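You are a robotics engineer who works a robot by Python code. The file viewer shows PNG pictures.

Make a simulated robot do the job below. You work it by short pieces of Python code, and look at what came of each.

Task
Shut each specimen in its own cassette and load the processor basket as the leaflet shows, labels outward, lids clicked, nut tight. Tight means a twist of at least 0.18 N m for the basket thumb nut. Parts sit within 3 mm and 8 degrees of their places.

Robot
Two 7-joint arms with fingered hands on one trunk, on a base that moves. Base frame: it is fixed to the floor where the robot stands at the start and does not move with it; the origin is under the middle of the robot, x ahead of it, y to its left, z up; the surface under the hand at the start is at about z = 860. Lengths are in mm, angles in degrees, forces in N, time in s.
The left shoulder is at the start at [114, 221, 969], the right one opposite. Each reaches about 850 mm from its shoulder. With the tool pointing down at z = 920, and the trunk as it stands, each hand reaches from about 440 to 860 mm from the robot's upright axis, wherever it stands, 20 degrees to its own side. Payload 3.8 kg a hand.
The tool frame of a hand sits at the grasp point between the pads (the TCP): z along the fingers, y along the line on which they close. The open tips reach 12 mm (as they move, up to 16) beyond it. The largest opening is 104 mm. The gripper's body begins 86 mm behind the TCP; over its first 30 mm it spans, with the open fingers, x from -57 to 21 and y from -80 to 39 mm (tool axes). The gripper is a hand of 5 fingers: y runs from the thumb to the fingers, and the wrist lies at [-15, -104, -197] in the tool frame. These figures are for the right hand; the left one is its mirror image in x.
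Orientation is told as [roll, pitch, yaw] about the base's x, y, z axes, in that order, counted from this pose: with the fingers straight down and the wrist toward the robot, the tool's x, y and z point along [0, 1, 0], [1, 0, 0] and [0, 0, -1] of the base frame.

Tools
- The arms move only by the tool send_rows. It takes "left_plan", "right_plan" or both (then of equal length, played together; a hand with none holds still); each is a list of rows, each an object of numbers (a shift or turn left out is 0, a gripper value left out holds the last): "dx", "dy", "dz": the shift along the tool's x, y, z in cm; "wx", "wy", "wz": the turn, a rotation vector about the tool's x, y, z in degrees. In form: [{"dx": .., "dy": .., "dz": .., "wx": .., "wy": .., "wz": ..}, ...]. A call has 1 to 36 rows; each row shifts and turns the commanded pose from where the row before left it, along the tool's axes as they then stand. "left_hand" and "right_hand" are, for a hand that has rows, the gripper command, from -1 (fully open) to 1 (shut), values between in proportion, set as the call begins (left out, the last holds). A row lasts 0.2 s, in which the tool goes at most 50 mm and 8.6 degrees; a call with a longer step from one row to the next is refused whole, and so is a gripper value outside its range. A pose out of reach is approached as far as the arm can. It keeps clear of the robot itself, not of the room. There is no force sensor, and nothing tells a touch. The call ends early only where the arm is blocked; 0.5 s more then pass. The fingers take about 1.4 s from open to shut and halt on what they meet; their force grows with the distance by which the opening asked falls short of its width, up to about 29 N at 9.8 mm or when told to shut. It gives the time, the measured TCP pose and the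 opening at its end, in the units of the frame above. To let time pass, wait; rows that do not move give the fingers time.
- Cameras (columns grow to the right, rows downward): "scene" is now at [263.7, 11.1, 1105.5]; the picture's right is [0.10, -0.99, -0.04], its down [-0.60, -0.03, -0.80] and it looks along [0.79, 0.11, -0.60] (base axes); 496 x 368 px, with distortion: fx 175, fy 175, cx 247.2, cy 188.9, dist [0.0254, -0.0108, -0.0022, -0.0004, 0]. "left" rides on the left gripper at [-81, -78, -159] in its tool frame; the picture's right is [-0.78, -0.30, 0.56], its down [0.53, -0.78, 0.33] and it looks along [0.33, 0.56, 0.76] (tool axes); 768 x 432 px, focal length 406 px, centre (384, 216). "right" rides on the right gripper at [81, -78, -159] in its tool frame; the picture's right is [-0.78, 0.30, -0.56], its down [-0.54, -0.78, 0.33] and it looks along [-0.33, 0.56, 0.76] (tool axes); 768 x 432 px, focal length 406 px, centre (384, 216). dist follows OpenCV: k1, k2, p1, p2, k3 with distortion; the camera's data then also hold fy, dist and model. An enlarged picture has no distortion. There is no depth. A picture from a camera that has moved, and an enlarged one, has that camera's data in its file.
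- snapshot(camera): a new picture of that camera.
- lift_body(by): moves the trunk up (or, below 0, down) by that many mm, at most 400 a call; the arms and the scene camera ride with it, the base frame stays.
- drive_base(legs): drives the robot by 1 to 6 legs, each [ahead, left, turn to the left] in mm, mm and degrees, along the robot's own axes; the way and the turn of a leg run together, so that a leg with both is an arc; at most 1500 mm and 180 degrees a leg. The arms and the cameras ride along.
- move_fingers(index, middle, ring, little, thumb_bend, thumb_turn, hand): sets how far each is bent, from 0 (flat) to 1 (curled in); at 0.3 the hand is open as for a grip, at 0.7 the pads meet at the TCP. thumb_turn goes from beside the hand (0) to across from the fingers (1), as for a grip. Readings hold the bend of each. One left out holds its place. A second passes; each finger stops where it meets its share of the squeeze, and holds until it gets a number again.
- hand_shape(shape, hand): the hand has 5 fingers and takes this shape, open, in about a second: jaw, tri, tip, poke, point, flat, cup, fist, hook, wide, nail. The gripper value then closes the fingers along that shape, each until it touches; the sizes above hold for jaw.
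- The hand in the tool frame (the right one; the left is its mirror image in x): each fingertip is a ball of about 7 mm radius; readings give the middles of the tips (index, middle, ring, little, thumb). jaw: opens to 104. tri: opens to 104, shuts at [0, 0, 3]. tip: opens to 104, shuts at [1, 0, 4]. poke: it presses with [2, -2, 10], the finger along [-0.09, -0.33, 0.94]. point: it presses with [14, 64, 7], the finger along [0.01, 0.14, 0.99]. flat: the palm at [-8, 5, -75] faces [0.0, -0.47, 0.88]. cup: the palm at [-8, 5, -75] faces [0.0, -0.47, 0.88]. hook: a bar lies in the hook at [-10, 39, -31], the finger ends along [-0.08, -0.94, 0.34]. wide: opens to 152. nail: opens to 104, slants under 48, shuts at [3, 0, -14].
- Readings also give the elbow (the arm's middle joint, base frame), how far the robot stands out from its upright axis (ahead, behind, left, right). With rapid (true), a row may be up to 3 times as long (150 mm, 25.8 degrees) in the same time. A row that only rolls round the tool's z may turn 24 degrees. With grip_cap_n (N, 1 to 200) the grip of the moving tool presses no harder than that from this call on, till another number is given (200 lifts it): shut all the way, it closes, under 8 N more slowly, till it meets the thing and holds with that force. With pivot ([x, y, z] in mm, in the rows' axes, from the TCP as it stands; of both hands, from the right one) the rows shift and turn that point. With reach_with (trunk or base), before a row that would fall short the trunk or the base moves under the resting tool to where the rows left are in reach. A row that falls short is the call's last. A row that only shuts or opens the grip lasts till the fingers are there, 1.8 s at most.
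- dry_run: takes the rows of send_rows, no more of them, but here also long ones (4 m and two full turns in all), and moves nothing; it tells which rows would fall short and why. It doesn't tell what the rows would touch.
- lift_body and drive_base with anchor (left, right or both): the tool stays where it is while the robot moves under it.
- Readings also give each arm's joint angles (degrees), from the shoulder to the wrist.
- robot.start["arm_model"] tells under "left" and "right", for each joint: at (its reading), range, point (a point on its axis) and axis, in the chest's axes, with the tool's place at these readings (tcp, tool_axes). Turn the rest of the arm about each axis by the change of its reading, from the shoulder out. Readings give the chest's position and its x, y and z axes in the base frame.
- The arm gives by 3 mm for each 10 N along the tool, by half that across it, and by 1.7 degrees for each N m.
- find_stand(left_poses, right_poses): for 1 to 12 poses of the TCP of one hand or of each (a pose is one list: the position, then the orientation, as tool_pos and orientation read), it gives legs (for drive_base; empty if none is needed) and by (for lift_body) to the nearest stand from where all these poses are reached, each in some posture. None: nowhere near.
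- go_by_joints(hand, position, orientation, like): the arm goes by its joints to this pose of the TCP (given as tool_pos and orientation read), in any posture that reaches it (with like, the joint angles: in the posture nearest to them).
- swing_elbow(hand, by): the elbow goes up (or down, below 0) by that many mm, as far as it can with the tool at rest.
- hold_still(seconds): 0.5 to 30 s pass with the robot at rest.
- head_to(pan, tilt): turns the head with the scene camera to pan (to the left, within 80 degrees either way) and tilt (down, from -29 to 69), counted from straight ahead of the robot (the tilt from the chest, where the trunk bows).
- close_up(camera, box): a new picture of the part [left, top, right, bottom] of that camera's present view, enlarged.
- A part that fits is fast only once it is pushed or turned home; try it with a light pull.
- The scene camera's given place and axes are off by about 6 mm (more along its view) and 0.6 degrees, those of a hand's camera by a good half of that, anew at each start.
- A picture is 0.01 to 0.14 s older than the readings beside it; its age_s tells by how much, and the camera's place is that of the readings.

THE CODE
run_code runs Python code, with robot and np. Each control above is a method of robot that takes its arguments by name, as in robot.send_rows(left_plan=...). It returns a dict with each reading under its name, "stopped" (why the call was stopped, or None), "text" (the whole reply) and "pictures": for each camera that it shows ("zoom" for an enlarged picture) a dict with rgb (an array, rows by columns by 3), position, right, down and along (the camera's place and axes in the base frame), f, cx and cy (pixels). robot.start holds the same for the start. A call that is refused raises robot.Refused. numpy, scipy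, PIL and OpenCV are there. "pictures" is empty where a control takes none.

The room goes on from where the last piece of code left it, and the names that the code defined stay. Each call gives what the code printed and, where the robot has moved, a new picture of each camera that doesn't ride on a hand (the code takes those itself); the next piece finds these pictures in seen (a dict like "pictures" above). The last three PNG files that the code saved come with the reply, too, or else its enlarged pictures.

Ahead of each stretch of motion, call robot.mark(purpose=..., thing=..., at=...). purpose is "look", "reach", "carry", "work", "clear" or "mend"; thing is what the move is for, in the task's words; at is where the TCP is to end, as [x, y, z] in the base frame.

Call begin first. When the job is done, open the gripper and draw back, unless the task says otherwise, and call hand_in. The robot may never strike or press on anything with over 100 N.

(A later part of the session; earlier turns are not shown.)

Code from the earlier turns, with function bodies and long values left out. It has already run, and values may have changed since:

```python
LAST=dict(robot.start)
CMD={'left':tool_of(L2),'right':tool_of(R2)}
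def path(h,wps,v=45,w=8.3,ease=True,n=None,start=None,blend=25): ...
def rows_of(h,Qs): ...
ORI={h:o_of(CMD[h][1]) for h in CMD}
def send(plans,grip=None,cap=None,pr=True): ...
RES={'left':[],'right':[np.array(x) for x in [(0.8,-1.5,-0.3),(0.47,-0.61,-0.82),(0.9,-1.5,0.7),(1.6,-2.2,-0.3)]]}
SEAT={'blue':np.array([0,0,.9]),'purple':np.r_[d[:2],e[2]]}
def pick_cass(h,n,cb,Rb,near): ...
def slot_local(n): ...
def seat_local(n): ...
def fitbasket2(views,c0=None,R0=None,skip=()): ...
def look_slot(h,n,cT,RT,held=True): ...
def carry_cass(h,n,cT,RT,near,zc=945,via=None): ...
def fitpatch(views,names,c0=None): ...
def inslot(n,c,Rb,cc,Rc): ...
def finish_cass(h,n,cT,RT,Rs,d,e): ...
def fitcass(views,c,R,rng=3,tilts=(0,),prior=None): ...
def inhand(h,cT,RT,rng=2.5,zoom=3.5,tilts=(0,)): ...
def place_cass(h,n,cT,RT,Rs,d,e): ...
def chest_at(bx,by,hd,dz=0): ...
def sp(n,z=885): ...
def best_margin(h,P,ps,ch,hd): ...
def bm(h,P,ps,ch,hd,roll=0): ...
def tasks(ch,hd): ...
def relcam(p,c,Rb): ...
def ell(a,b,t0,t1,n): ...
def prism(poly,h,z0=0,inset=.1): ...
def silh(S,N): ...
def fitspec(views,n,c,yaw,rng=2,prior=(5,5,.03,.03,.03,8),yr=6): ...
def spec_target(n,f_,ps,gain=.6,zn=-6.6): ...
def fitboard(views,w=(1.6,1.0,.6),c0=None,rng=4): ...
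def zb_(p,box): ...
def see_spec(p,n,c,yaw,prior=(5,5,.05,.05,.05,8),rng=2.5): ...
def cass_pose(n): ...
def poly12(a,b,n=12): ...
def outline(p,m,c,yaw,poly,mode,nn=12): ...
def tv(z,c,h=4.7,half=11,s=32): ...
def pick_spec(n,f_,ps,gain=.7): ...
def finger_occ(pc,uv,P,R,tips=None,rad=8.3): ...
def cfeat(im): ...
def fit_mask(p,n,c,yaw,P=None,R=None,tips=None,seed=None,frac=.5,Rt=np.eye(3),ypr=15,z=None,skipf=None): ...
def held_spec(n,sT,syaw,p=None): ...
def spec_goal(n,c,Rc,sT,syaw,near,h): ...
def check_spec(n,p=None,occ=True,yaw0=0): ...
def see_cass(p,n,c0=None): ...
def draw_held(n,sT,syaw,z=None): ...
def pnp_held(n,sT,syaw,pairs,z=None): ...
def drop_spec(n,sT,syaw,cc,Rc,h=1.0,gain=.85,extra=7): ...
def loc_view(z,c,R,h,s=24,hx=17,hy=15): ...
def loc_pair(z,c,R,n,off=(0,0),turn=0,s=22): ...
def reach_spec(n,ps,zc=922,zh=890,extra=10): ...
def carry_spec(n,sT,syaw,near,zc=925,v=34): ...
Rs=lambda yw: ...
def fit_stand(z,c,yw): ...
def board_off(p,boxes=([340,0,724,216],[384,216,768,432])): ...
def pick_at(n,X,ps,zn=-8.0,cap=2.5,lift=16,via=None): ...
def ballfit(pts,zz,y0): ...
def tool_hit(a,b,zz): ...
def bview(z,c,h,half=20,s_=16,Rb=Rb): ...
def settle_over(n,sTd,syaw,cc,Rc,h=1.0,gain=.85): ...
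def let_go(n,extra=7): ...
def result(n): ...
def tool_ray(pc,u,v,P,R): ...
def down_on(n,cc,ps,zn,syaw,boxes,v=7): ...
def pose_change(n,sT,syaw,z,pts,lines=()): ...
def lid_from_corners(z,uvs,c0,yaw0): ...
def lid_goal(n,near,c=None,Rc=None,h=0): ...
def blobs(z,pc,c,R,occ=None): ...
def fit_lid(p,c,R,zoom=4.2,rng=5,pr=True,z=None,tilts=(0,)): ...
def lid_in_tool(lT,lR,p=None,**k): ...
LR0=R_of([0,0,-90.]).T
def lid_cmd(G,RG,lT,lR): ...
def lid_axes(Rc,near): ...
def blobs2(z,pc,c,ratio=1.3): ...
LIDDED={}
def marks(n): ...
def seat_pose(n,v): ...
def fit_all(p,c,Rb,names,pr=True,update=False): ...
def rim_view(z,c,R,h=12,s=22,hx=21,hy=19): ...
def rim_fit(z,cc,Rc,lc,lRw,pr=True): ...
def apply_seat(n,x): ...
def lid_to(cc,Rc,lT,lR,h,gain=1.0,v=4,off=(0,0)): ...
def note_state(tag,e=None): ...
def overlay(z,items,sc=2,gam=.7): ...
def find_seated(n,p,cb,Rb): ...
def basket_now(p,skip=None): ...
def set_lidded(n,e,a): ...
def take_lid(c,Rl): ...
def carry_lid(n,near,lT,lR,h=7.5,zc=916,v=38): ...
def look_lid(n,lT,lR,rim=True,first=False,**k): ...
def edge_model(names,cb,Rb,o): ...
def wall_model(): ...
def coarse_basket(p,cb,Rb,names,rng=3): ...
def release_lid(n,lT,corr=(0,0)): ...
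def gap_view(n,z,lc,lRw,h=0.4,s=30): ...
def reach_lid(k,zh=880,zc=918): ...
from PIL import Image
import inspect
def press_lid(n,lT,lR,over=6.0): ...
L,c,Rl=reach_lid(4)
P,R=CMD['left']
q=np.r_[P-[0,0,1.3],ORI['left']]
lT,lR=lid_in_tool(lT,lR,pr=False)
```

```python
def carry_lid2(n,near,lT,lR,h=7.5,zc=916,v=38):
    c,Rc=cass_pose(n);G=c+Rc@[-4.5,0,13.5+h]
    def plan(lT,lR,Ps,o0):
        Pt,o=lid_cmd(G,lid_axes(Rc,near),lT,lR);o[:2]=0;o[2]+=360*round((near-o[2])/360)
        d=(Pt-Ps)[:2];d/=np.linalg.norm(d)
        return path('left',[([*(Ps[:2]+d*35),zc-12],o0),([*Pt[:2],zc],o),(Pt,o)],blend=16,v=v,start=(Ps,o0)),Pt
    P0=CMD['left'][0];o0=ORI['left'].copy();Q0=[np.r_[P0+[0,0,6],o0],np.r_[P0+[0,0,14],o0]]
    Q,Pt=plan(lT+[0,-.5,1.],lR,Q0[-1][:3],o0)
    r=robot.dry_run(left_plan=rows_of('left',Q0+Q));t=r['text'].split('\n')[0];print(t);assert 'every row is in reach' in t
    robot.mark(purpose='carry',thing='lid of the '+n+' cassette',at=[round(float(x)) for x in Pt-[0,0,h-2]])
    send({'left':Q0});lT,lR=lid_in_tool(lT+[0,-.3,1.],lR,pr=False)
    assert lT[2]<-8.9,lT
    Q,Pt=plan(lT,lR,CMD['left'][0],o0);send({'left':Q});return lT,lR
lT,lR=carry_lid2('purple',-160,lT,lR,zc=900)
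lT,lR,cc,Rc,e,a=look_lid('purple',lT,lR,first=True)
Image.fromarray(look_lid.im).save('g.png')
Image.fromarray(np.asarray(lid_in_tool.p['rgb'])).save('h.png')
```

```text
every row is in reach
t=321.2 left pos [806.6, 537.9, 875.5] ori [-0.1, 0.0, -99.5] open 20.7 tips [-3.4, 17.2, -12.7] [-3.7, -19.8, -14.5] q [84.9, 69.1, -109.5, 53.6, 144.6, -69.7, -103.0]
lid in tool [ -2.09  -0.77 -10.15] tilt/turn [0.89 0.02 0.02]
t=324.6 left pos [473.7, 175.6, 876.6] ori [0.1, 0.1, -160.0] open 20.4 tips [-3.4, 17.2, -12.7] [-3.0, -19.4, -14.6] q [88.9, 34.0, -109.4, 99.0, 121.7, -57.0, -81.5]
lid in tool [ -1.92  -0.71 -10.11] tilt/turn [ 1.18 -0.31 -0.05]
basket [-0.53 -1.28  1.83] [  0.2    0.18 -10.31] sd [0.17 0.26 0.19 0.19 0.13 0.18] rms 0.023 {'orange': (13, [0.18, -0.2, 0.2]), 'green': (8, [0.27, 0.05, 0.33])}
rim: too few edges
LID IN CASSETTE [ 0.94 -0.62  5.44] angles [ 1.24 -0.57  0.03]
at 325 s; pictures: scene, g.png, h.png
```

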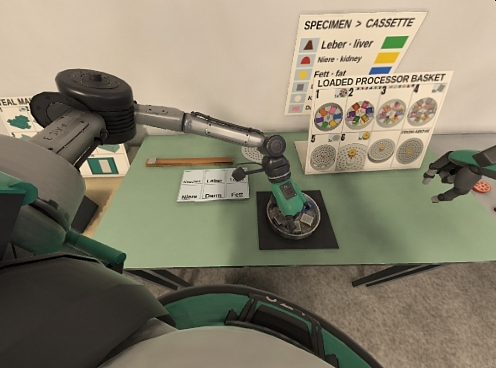

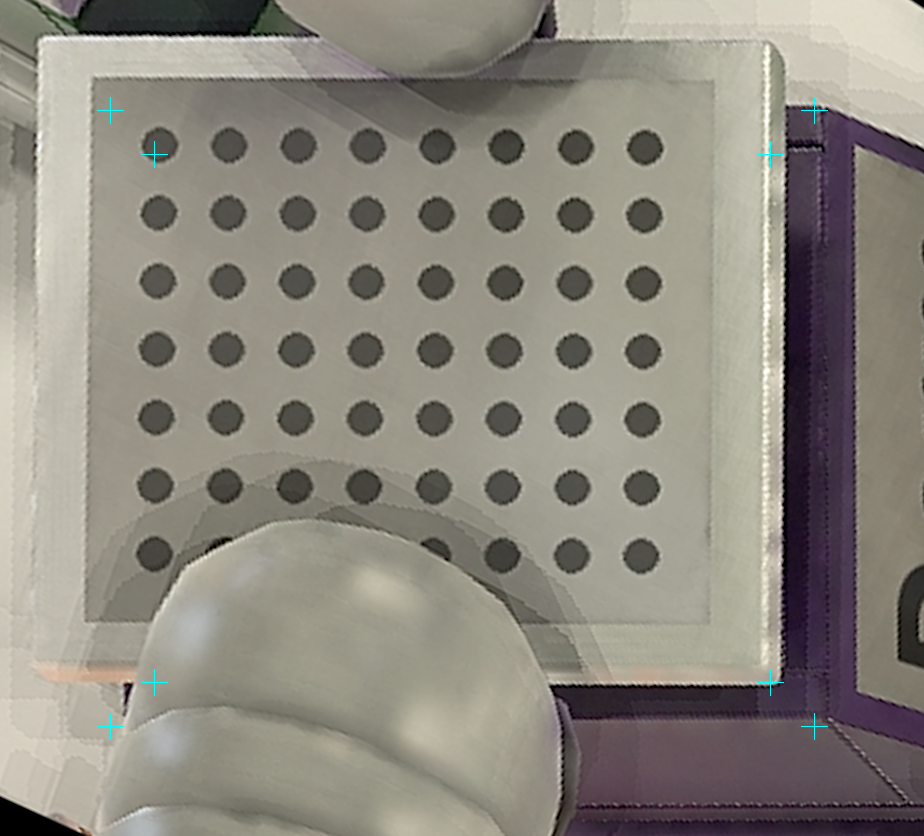

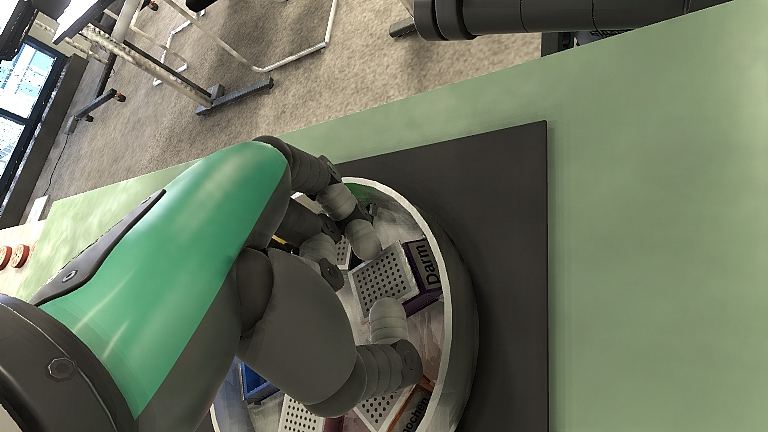

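```python
apply_seat('purple',np.array([0.55,0.3,0.]))
cb,Rb=look_lid.b;cl,Rl_=seat_local('purple');cc,Rc=cb+Rb@cl,Rb@Rl_
lid_to(cc,Rc,lT,lR,3.4,gain=.7)
lT,lR,cc,Rc,e,a=look_lid('purple',lT,lR,rim=False)
Image.fromarray(look_lid.im).save('a.png')
```

```text
move [-0.69 -0.45 -2.04] [  -0.57   -1.24 -160.07]
t=325.2 left pos [474.4, 174.7, 875.3] ori [-0.7, -1.3, -160.0] open 20.4 tips [-3.4, 17.2, -12.7] [-3.0, -19.4, -14.6] q [87.8, 33.8, -108.8, 97.6, 123.0, -58.0, -82.7]
lid in tool [ -1.9   -0.7  -10.08] tilt/turn [-0.02  0.35 -0.05]
basket [-0.62 -1.    2.32] [  0.23   0.03 -10.38] sd [0.17 0.26 0.19 0.19 0.14 0.18] rms 0.02 {'orange': (13, [0.14, -0.15, 0.25]), 'green': (6, [0.2, 0.05, 0.13])}
LID IN CASSETTE [-0.24 -0.31  2.92] angles [-0.11  0.13  0.08]
at 325 s; pictures: scene, a.png
```

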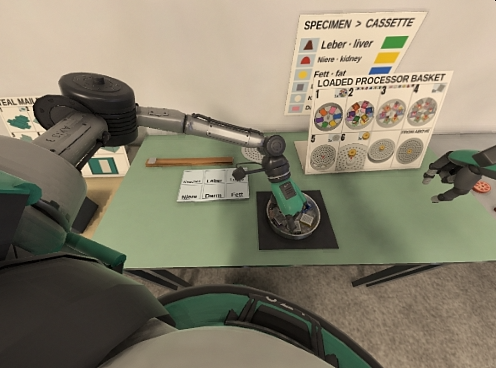

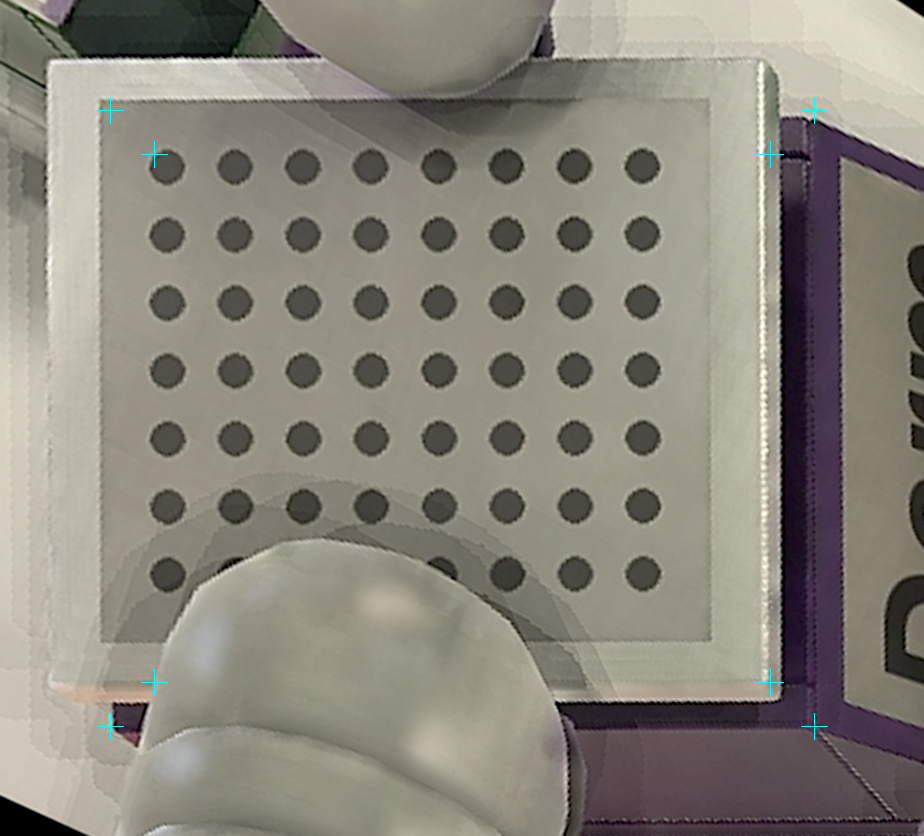

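```python
lid_to(cc,Rc,lT,lR,1.6,gain=.3,v=3)
lT,lR,cc,Rc,e,a=release_lid('purple',lT)
P,R=CMD['left']
Image.fromarray(gap_view('purple',fit_lid.z,P+R@lT,R@lR,h=1.6)).save('g.png')
```

```text
move [-0.1   0.03 -1.31] [  -0.44   -1.12 -160.15]
t=325.6 left pos [474.1, 174.4, 874.8] ori [-0.5, -1.3, -160.2] open 20.4 tips [-3.4, 17.2, -12.7] [-3.0, -19.4, -14.6] q [87.7, 33.7, -108.8, 97.6, 122.9, -57.9, -82.8]
t=327.3 left pos [473.4, 175.3, 877.7] ori [0.3, -0.2, -160.1] open 30.1 tips [-2.4, 21.9, -13.4] [-3.2, -22.6, -14.6] q [88.6, 34.2, -109.0, 99.3, 121.5, -57.1, -81.6]
lid in tool [-1.25 -0.99 -5.43] tilt/turn [ 0.22  0.42 -0.31]
basket [ 0.14 -1.17  2.42] [  0.58  -0.07 -10.12] sd [0.18 0.28 0.25 0.22 0.14 0.18] rms 0.028 {'orange': (8, [0.17, -0.19, 0.2]), 'green': (11, [0.25, 0.05, 0.28])}
LID IN CASSETTE [-0.24  0.1   1.15] angles [-0.13 -0.06 -0.53]
at 327 s; pictures: scene, g.png
```

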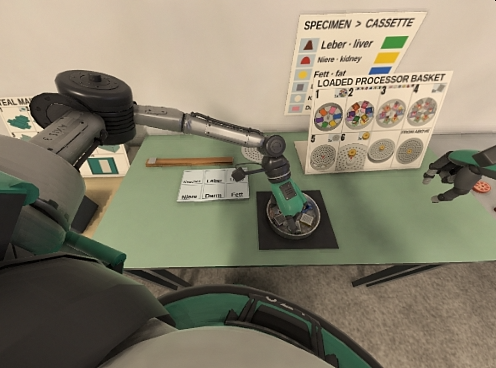

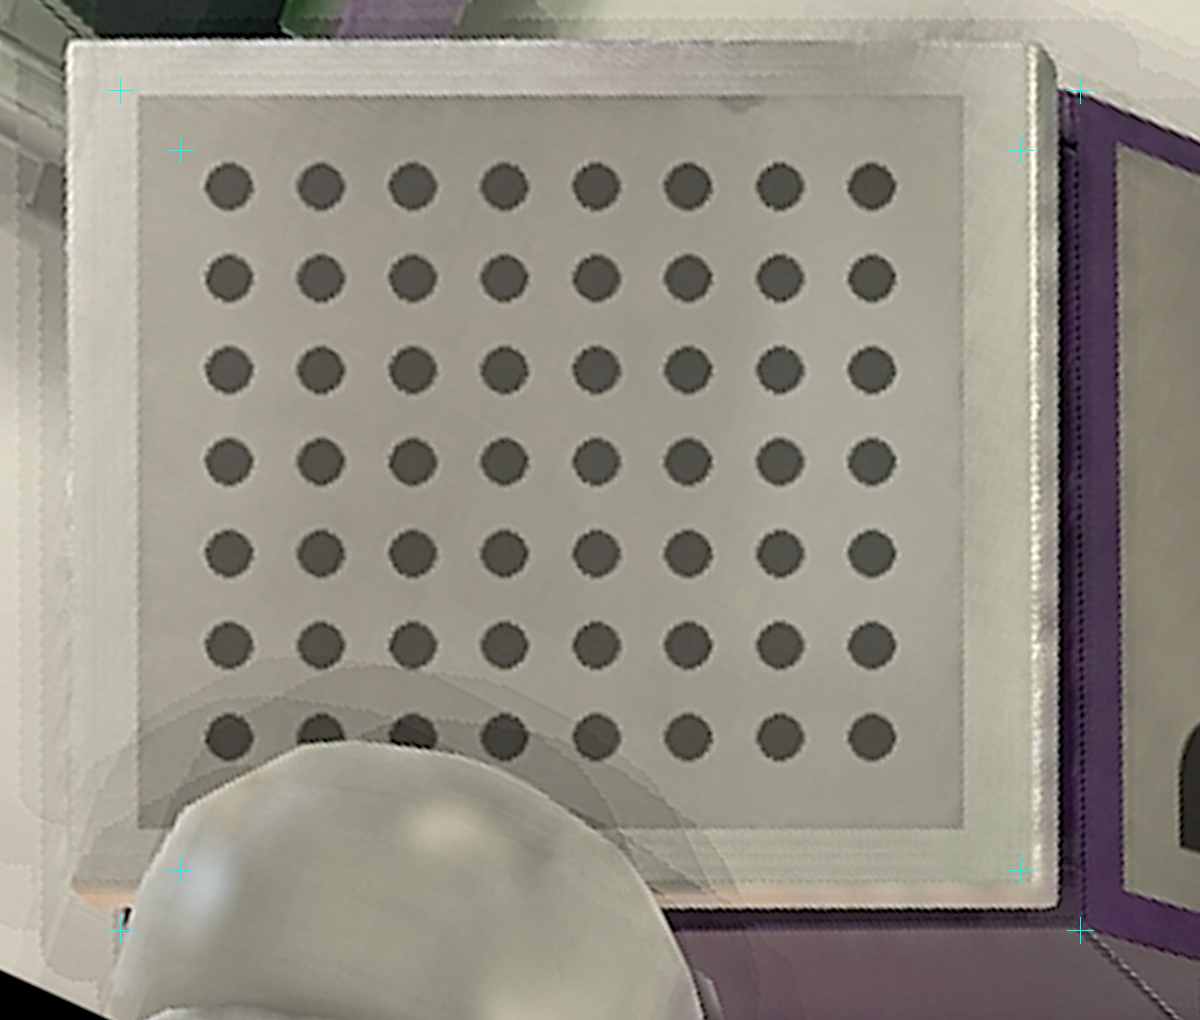

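```python
Pa,Pb=press_lid('purple',lT,lR,over=9.0)
lT,lR=lid_in_tool(np.array([-2.5,-.5,-9.]),LR0,pr=False)
P,R=CMD['left']
Image.fromarray(gap_view('purple',fit_lid.z,P+R@lT,R@lR)).save('h.png')
print(Pb,RES['left'][-4:])
```

```text
!! off by 5.364085841738864
t=329.2 left pos [475.0, 172.7, 875.9] ori [0.9, 0.0, -160.3] open 9.7 tips [-2.6, 13.4, -14.1] [-2.8, -13.4, -15.4] q [88.3, 33.5, -109.6, 98.3, 121.6, -56.2, -82.5]
lid in tool [-3.65 -1.51 -7.32] tilt/turn [1.01 0.42 0.45]
[473.75 173.55 870.75] [array([ 0.13,  1.44, -2.16]), array([ 0.67,  0.04, -3.43]), array([-1.09,  0.94,  4.76]), array([ 1.25, -0.85,  5.15])]
at 329 s; pictures: scene, h.png
```

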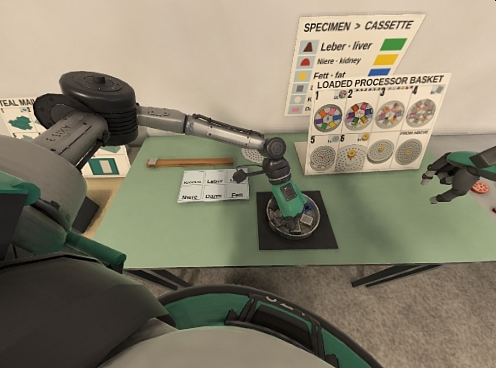

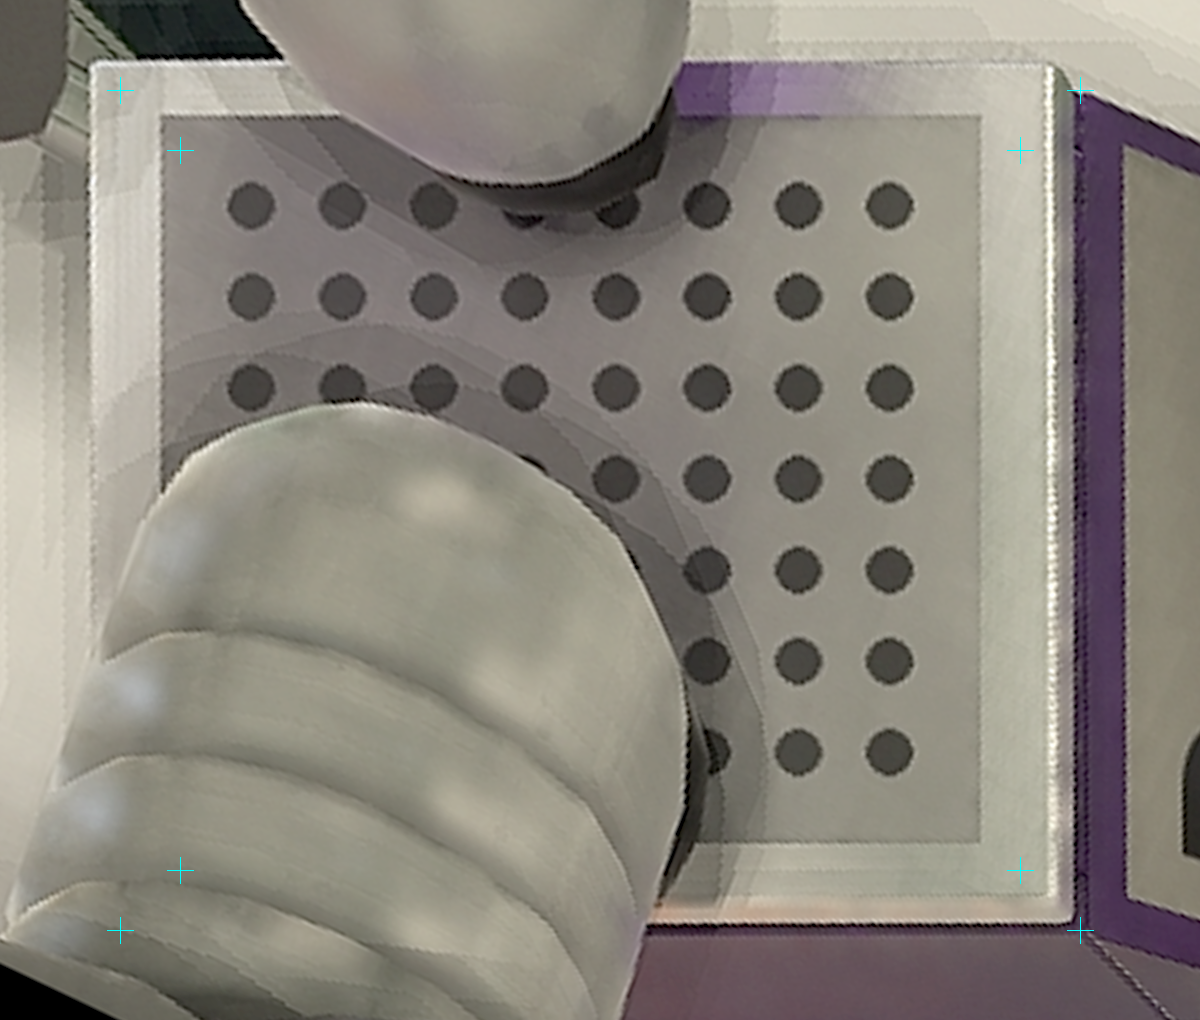

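```python
P,R=CMD['left'];q=np.r_[P-[0,0,2.5],ORI['left']]
send({'left':[q]})
lT,lR=lid_in_tool(lT-[0,0,.5],LR0,pr=False)
P,R=CMD['left']
Image.fromarray(gap_view('purple',fit_lid.z,P+R@lT,R@lR)).save('a.png')
```

```text
!! off by 7.7625321915108705
t=329.8 left pos [475.3, 172.6, 875.8] ori [1.5, -0.1, -160.2] open 11.6 tips [-2.6, 13.4, -14.1] [-2.8, -13.4, -15.4] q [88.1, 33.8, -109.4, 98.5, 121.4, -55.8, -82.7]
lid in tool [-3.84 -1.34 -7.17] tilt/turn [0.27 1.51 0.41]
at 330 s; pictures: scene, a.png
```

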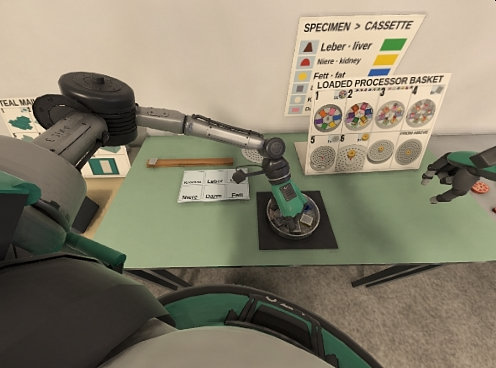

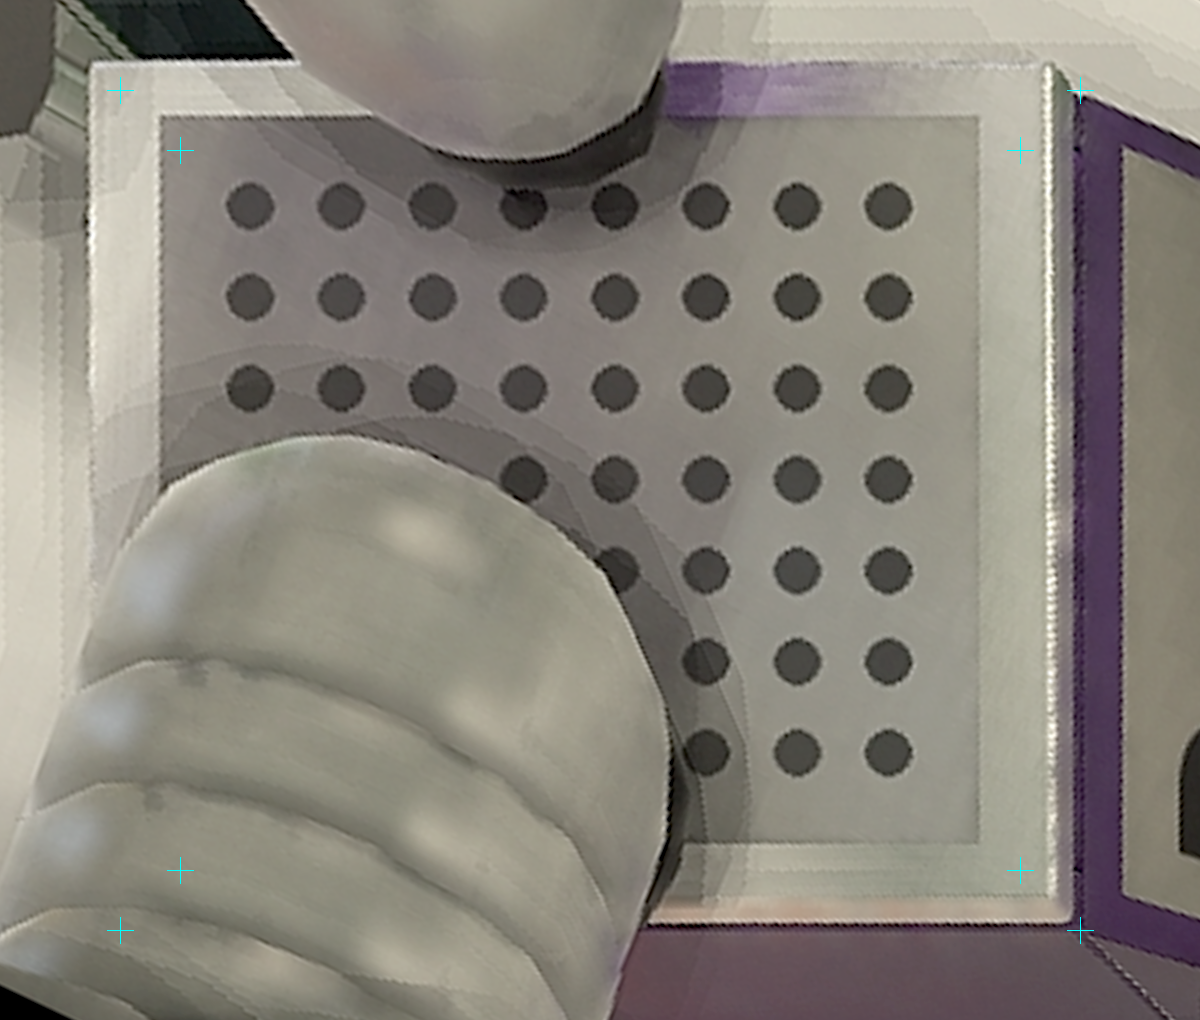

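```python
apply_seat('purple',np.array([-0.2,0.,-0.3]))
LIDDED['purple']=(np.array([-4.5,0,13.9]),np.eye(3))
src=inspect.getsource(reach_lid).replace('P0+[0,0,12]','P0+[0,0,17]');exec(src)
P,R=CMD['left']
robot.mark(purpose='clear',thing='lid of the purple cassette',at=[round(float(x)) for x in P+[0,0,35]])
L,c,Rl=reach_lid(5,zc=908)
```

```text
every row is in reach
t=333.7 left pos [818.0, 596.5, 877.1] ori [0.2, -0.1, -98.8] open 38.2 tips [-0.9, 25.7, -14.6] [-2.7, -27.1, -15.6] q [77.9, 66.7, -102.4, 38.4, 145.3, -78.6, -110.7]
lid at [813.98 593.59 879.69] [ 0.27  0.26 -9.33] res [-0.17  1.58 -2.37]
at 334 s; pictures: scene, 1332_zoom.png
```

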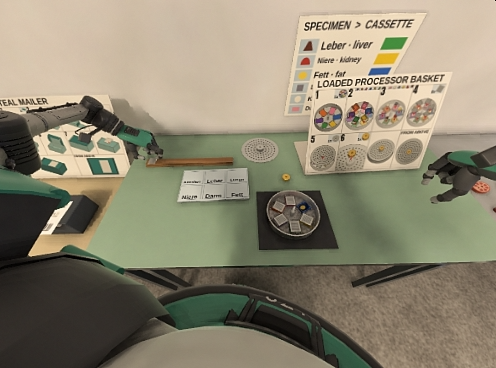

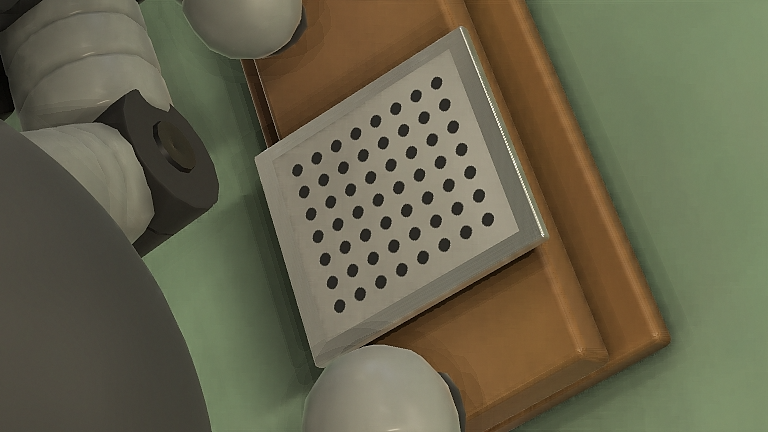

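```python
lT,lR=take_lid(c,Rl)
print(lT)
```

```text
t=334.5 left pos [815.8, 592.9, 864.5] ori [0.2, -0.1, -99.5] open 38.2 tips [-0.9, 25.7, -14.6] [-2.7, -27.1, -15.6] q [76.1, 65.7, -102.0, 37.9, 145.9, -77.8, -111.8]
lid in tool [ -2.7   -1.65 -11.34] tilt/turn [0.16 0.22 0.07]
t=335.9 left pos [816.4, 593.7, 864.5] ori [0.2, -0.2, -99.2] open 22.0 tips [-2.6, 16.4, -13.9] [-2.9, -19.9, -14.5] q [76.0, 65.5, -101.9, 37.3, 146.0, -78.0, -112.0]
lid in tool [ -3.32  -0.86 -10.89] tilt/turn [0.23 0.33 0.3 ]
[ -3.32  -0.86 -10.89]
at 336 s; pictures: scene, 1336_zoom.png, 1339_zoom.png
```

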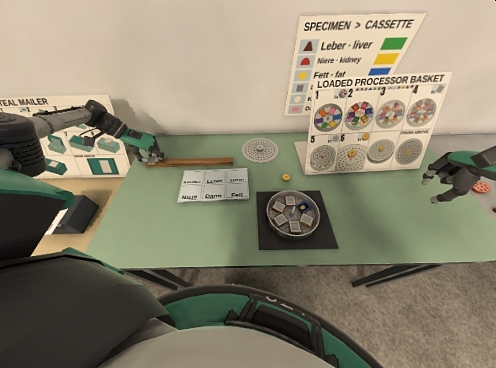

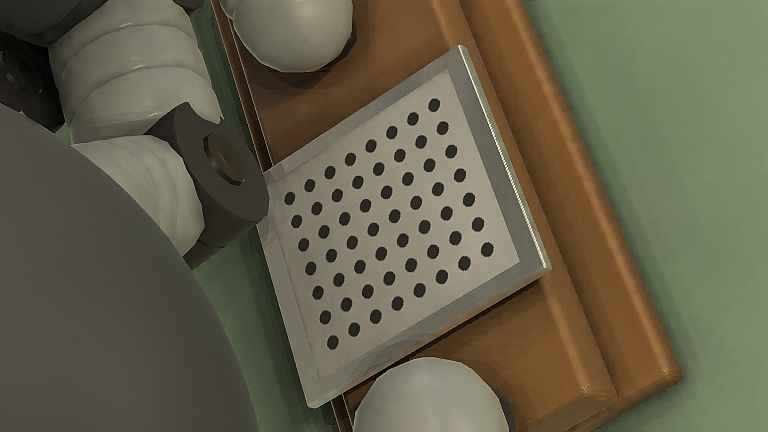

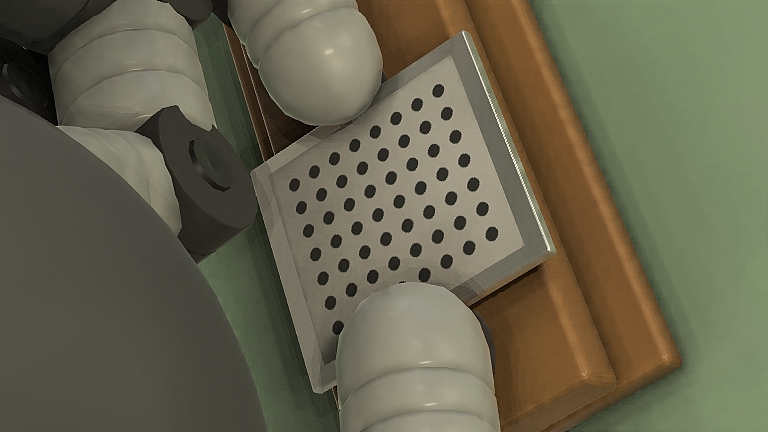

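```python
lT=carry_lid('blue',-160,lT,lR,zc=916)
lT,lR,cc,Rc,e,a=look_lid('blue',lT,lR,first=True)
Image.fromarray(look_lid.im).save('g.png')
Image.fromarray(np.asarray(lid_in_tool.p['rgb'])).save('h.png')
cb,Rb=look_lid.b
for n in ('yellow','green','purple','orange'):
    try: find_seated(n,lid_in_tool.p,cb,Rb)
    except Exception as ex: print(n,ex)
```

```text
every row is in reach
t=340.4 left pos [504.3, 90.1, 878.5] ori [0.0, -0.3, -160.1] open 20.7 tips [-2.6, 16.1, -14.0] [-3.3, -18.7, -15.2] q [82.0, 18.4, -99.5, 74.5, 121.4, -66.9, -85.5]
lid in tool [  0.94  -1.56 -10.52] tilt/turn [-1.5  0.6  0.1]
basket [-0.14 -0.89  0.36] [  0.23  -0.35 -10.17] sd [0.09 0.09 0.02 0.02 0.02 0.09] rms 0.002 {'pink': (56, [-0.26, 0.3, -0.11]), 'orange': (56, [0.25, -0.5, 0.14]), 'purple': (56, [0.01, -0.15, 0.54]), 'green': (56, [0.12, 0.18, 0.29]), 'yellow': (56, [0.3, -0.18, 0.38])}
rim off [-0.22 -0.22 -0.1 ] edges 17 3 inl 0.9
LID IN CASSETTE [3.74 0.92 7.35] angles [-1.91  0.58 -0.13]
yellow lid seated [ 0.32 -0.22  0.39] [-0.01 -0.    0.38]
green lid seated [0.15 0.18 0.4 ] [0.01 0.   0.29]
purple lid seated [ 0.01 -0.2   0.39] [0.01 0.01 0.54]
orange lid seated [ 0.27 -0.51  0.4 ] [-0.    0.03  0.14]
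at 340 s; pictures: scene, g.png, h.png
```

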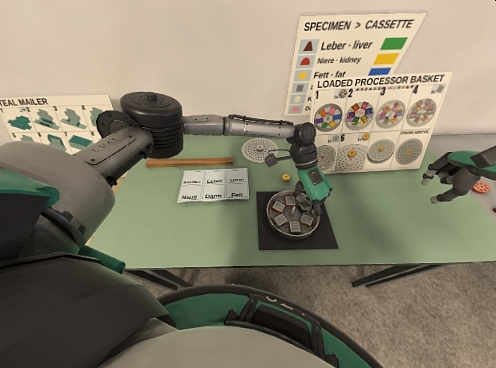

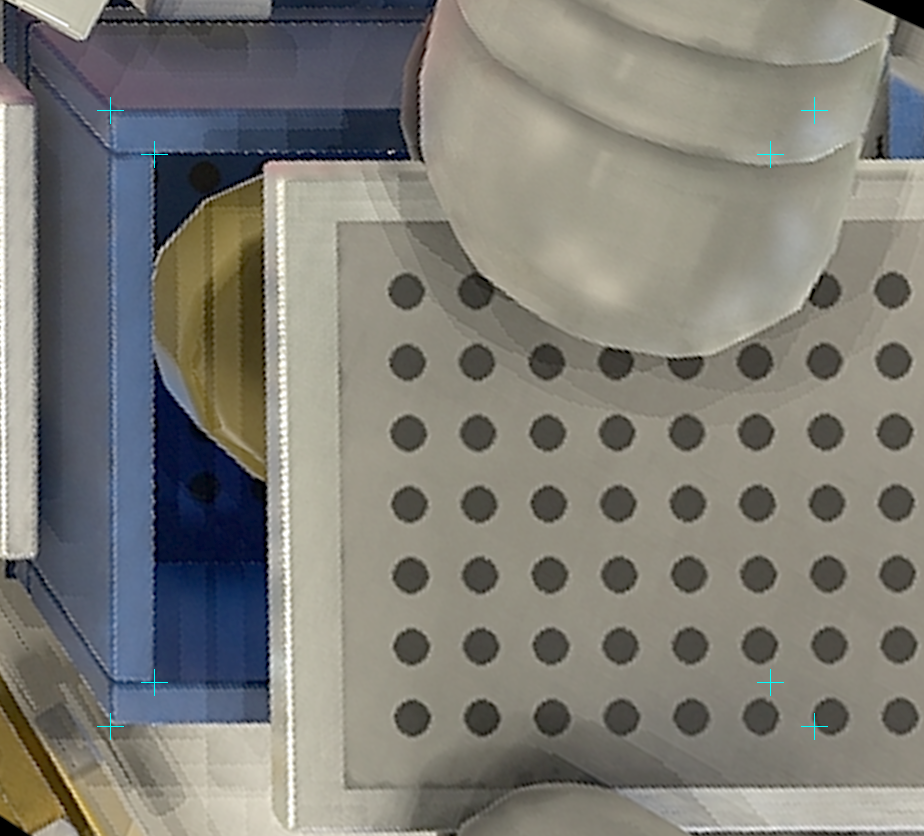

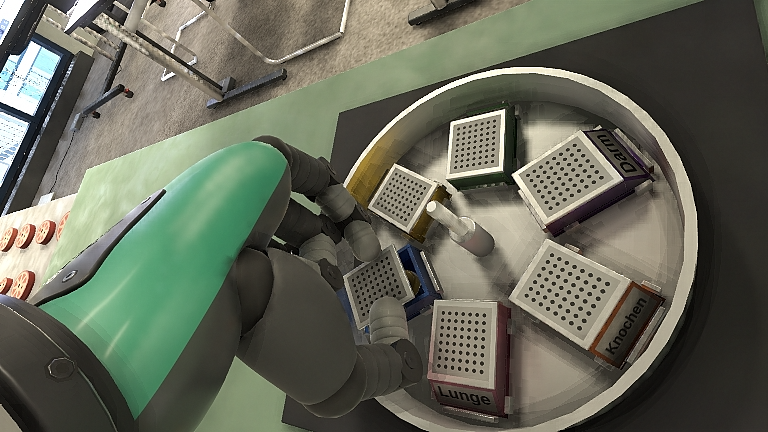

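```python
for n in ('yellow','green','purple','orange','pink'):
    e_,a_=find_seated(n,lid_in_tool.p,cb,Rb);set_lidded(n,e_,a_)
lid_to(cc,Rc,lT,lR,4.3,gain=.95)
lT,lR,cc,Rc,e,a=look_lid('blue',lT,lR,rim=False)
Image.fromarray(look_lid.im).save('a.png')
```

```text
yellow lid seated [ 0.32 -0.22  0.38] [-0.01 -0.    0.38]
green lid seated [0.15 0.18 0.4 ] [0.01 0.   0.29]
purple lid seated [ 0.01 -0.2   0.39] [0.01 0.01 0.54]
orange lid seated [ 0.27 -0.51  0.4 ] [0.   0.03 0.14]
pink lid seated [-0.25  0.31  0.4 ] [-0.02  0.   -0.11]
move [-1.68  3.06 -3.11] [   0.58    1.91 -160.02]
t=341.3 left pos [501.6, 94.6, 874.3] ori [0.6, 1.9, -160.2] open 18.9 tips [-2.6, 16.1, -14.0] [-2.4, -18.2, -15.3] q [82.6, 19.3, -100.6, 77.2, 119.2, -65.1, -83.6]
lid in tool [ 1.2  -1.17 -9.79] tilt/turn [ 0.12  0.18 -2.68]
basket [-0.2  -1.45  0.48] [ 0.19 -0.16 -9.98] sd [0.09 0.09 0.02 0.02 0.02 0.09] rms 0.003 {'pink': (56, [-0.0, -0.01, 0.0]), 'orange': (56, [-0.02, 0.01, -0.0]), 'purple': (56, [-0.0, 0.01, -0.01]), 'green': (56, [-0.02, -0.01, -0.0]), 'yellow': (56, [-0.02, 0.0, 0.0])}
LID IN CASSETTE [-0.07 -0.28  3.49] angles [-0.11  0.08 -2.97]
at 341 s; pictures: scene, a.png
```

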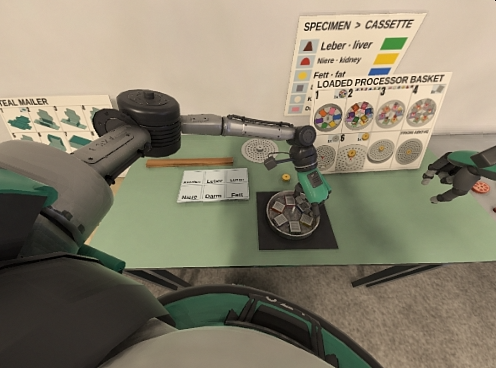

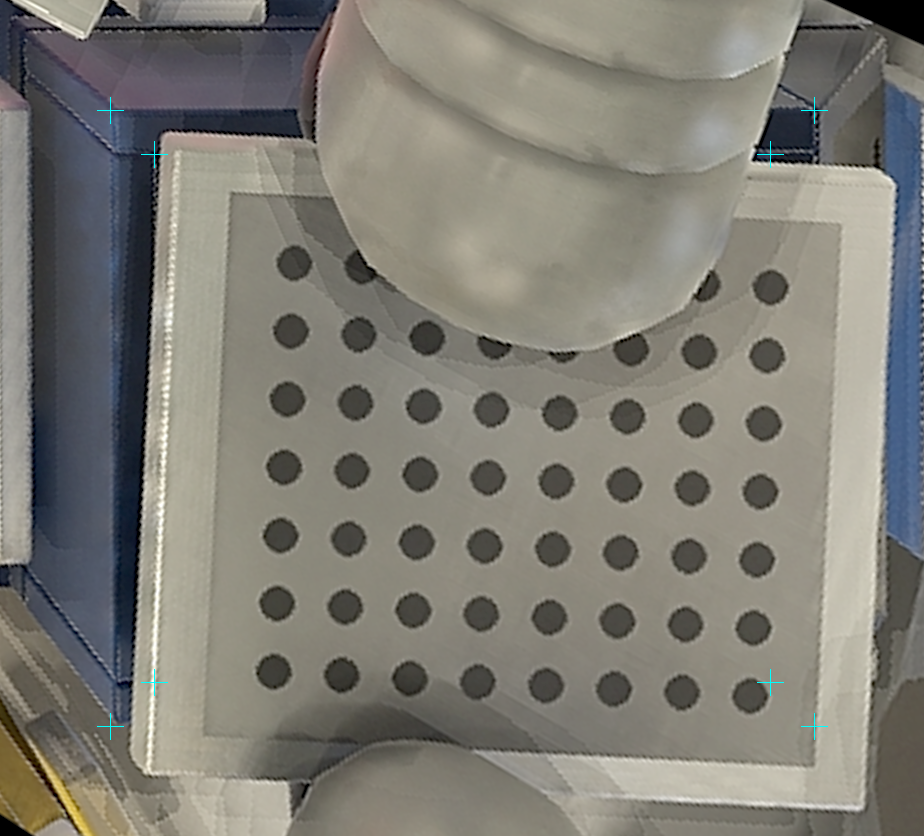

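```python
lid_to(cc,Rc,lT,lR,2.3,gain=.8,v=3)
lT,lR,cc,Rc,e,a=look_lid('blue',lT,lR,rim=False)
Image.fromarray(look_lid.im).save('g.png')
```

```text
move [ 0.22 -0.03 -1.19] [   0.68    2.03 -157.05]
t=341.7 left pos [502.0, 93.8, 873.7] ori [0.5, 1.7, -157.2] open 18.9 tips [-2.6, 16.1, -14.0] [-2.4, -18.2, -15.3] q [82.5, 20.2, -100.7, 78.5, 118.6, -63.1, -80.7]
lid in tool [ 1.22 -1.15 -9.78] tilt/turn [ 0.28  0.07 -2.73]
basket [-0.29 -1.71  0.73] [  0.11  -0.38 -10.05] sd [0.09 0.09 0.02 0.02 0.02 0.09] rms 0.007 {'pink': (56, [-0.01, -0.0, 0.0]), 'orange': (56, [-0.02, 0.0, -0.0]), 'purple': (56, [-0.0, 0.01, -0.0]), 'green': (56, [-0.01, -0.01, -0.0]), 'yellow': (56, [-0.02, 0.0, 0.0])}
LID IN CASSETTE [-0.17  0.18  1.89] angles [-0.11  0.17  0.01]
at 342 s; pictures: scene, g.png
```

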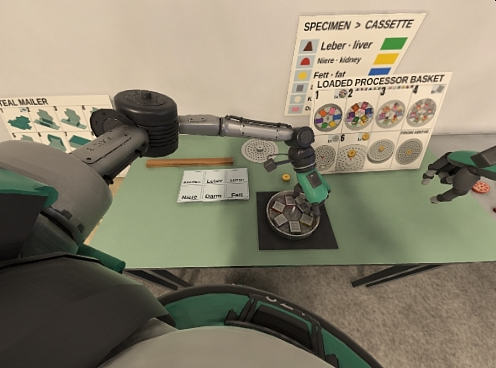

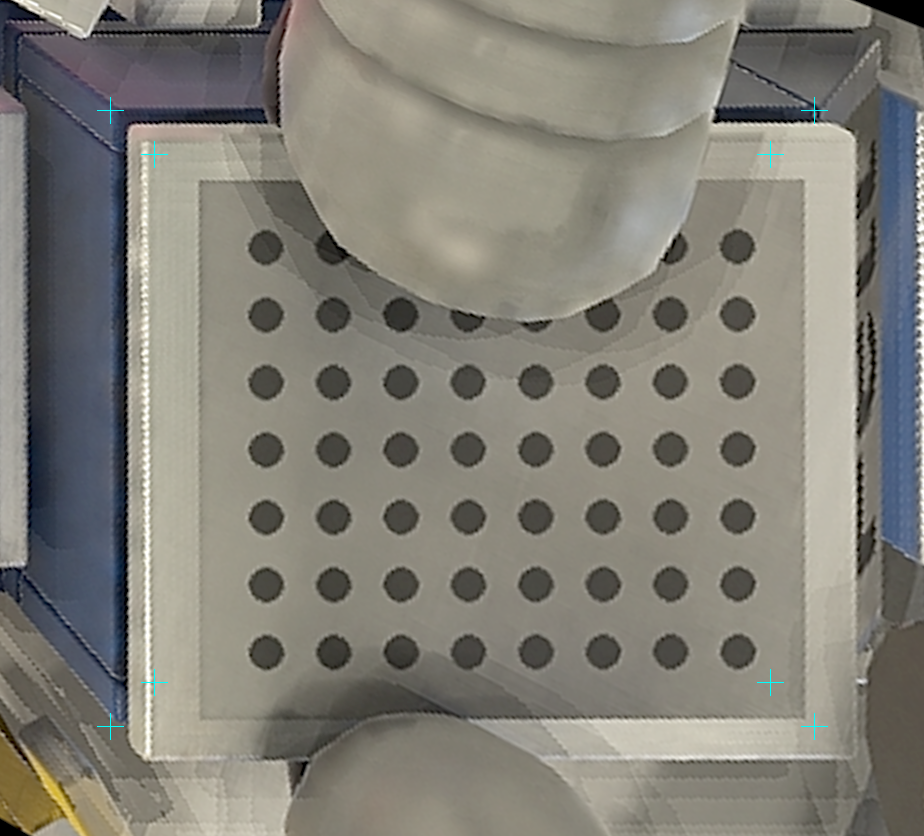

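```python
lT,lR,cc,Rc,e,a=release_lid('blue',lT)
assert abs(e[0])<.9 and abs(e[1])<.9 and e[2]<2.0 and np.abs(a[:2]).max()<1,(e,a)
Pa,Pb=press_lid('blue',lT,lR,over=9.0)
lT,lR,cc,Rc,e,a=look_lid('blue',np.array([-2.5,-.5,-8.5]),LR0,rim=False)
P,R=CMD['left']
Image.fromarray(gap_view('blue',fit_lid.z,P+R@lT,R@lR)).save('h.png')
```

```text
t=343.6 left pos [502.9, 94.8, 877.5] ori [0.1, -0.1, -157.2] open 29.9 tips [-2.3, 22.4, -13.3] [-1.5, -23.3, -14.1] q [82.0, 20.4, -99.6, 77.4, 120.2, -64.4, -82.0]
lid in tool [ 0.85 -1.66 -5.37] tilt/turn [-0.01  0.19 -3.66]
basket [-0.9  -1.25  1.33] [  0.16   0.07 -10.03] sd [0.09 0.09 0.02 0.02 0.02 0.09] rms 0.003 {'pink': (56, [-0.01, -0.01, 0.0]), 'orange': (56, [-0.02, 0.01, -0.0]), 'purple': (56, [-0.0, 0.01, -0.0]), 'green': (56, [-0.01, -0.01, -0.0]), 'yellow': (56, [-0.02, 0.0, 0.0])}
LID IN CASSETTE [0.1  1.32 1.55] angles [-0.03  0.02 -0.94]
Traceback (most recent call last):
  File "code251", line 2, in <module>
    assert abs(e[0])<.9 and abs(e[1])<.9 and e[2]<2.0 and np.abs(a[:2]).max()<1,(e,a)
           ^^^^^^^^^^^^^^^^^^^^^^^^^^^^^^^^^^^^^^^^^^^^^^^^^^^^^^^^^^^^^^^^^^^^
AssertionError: (array([0.1 , 1.32, 1.55]), array([-0.03,  0.02, -0.94]))
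at 344 s; pictures: scene, 1391_zoom.png, 1392_zoom.png, 1393_zoom.png
```

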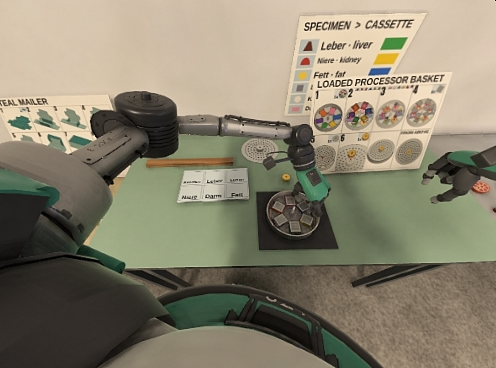

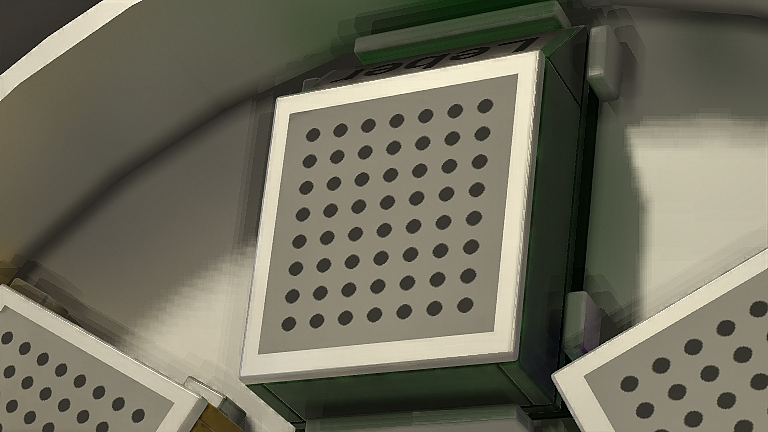

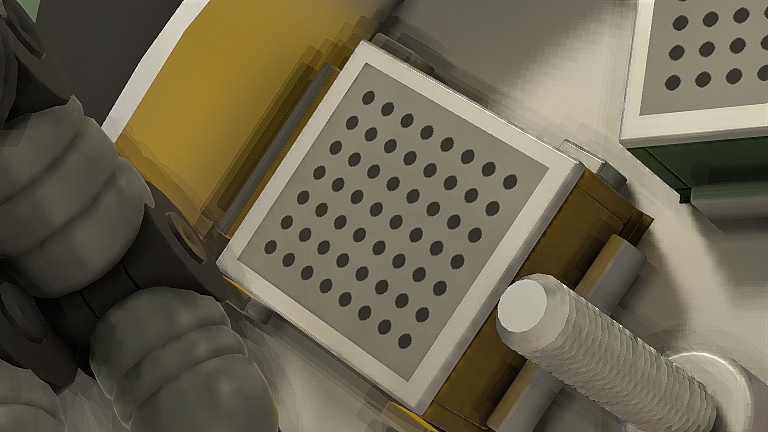

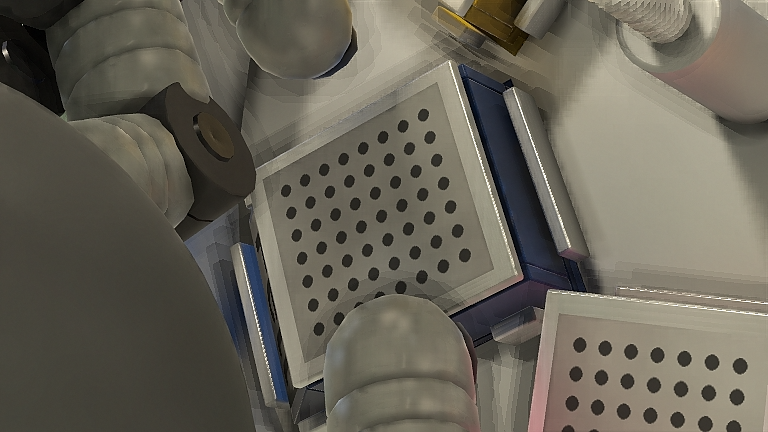

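```python
P,R=CMD['left']
Image.fromarray(gap_view('blue',fit_lid.z,P+R@lT,R@lR,h=1.55)).save('a.png')
print(SEAT)
```

```text
{'blue': array([-0.78,  0.28,  0.25]), 'purple': array([0.13, 0.19, 0.42]), 'pink': array([-0.26,  0.72,  0.47]), 'orange': array([ 0.93, -0.04, -0.05]), 'yellow': array([-0.43, -0.38,  0.61]), 'green': array([-0.12, -0.07,  0.61])}
at 344 s; pictures: a.png
```

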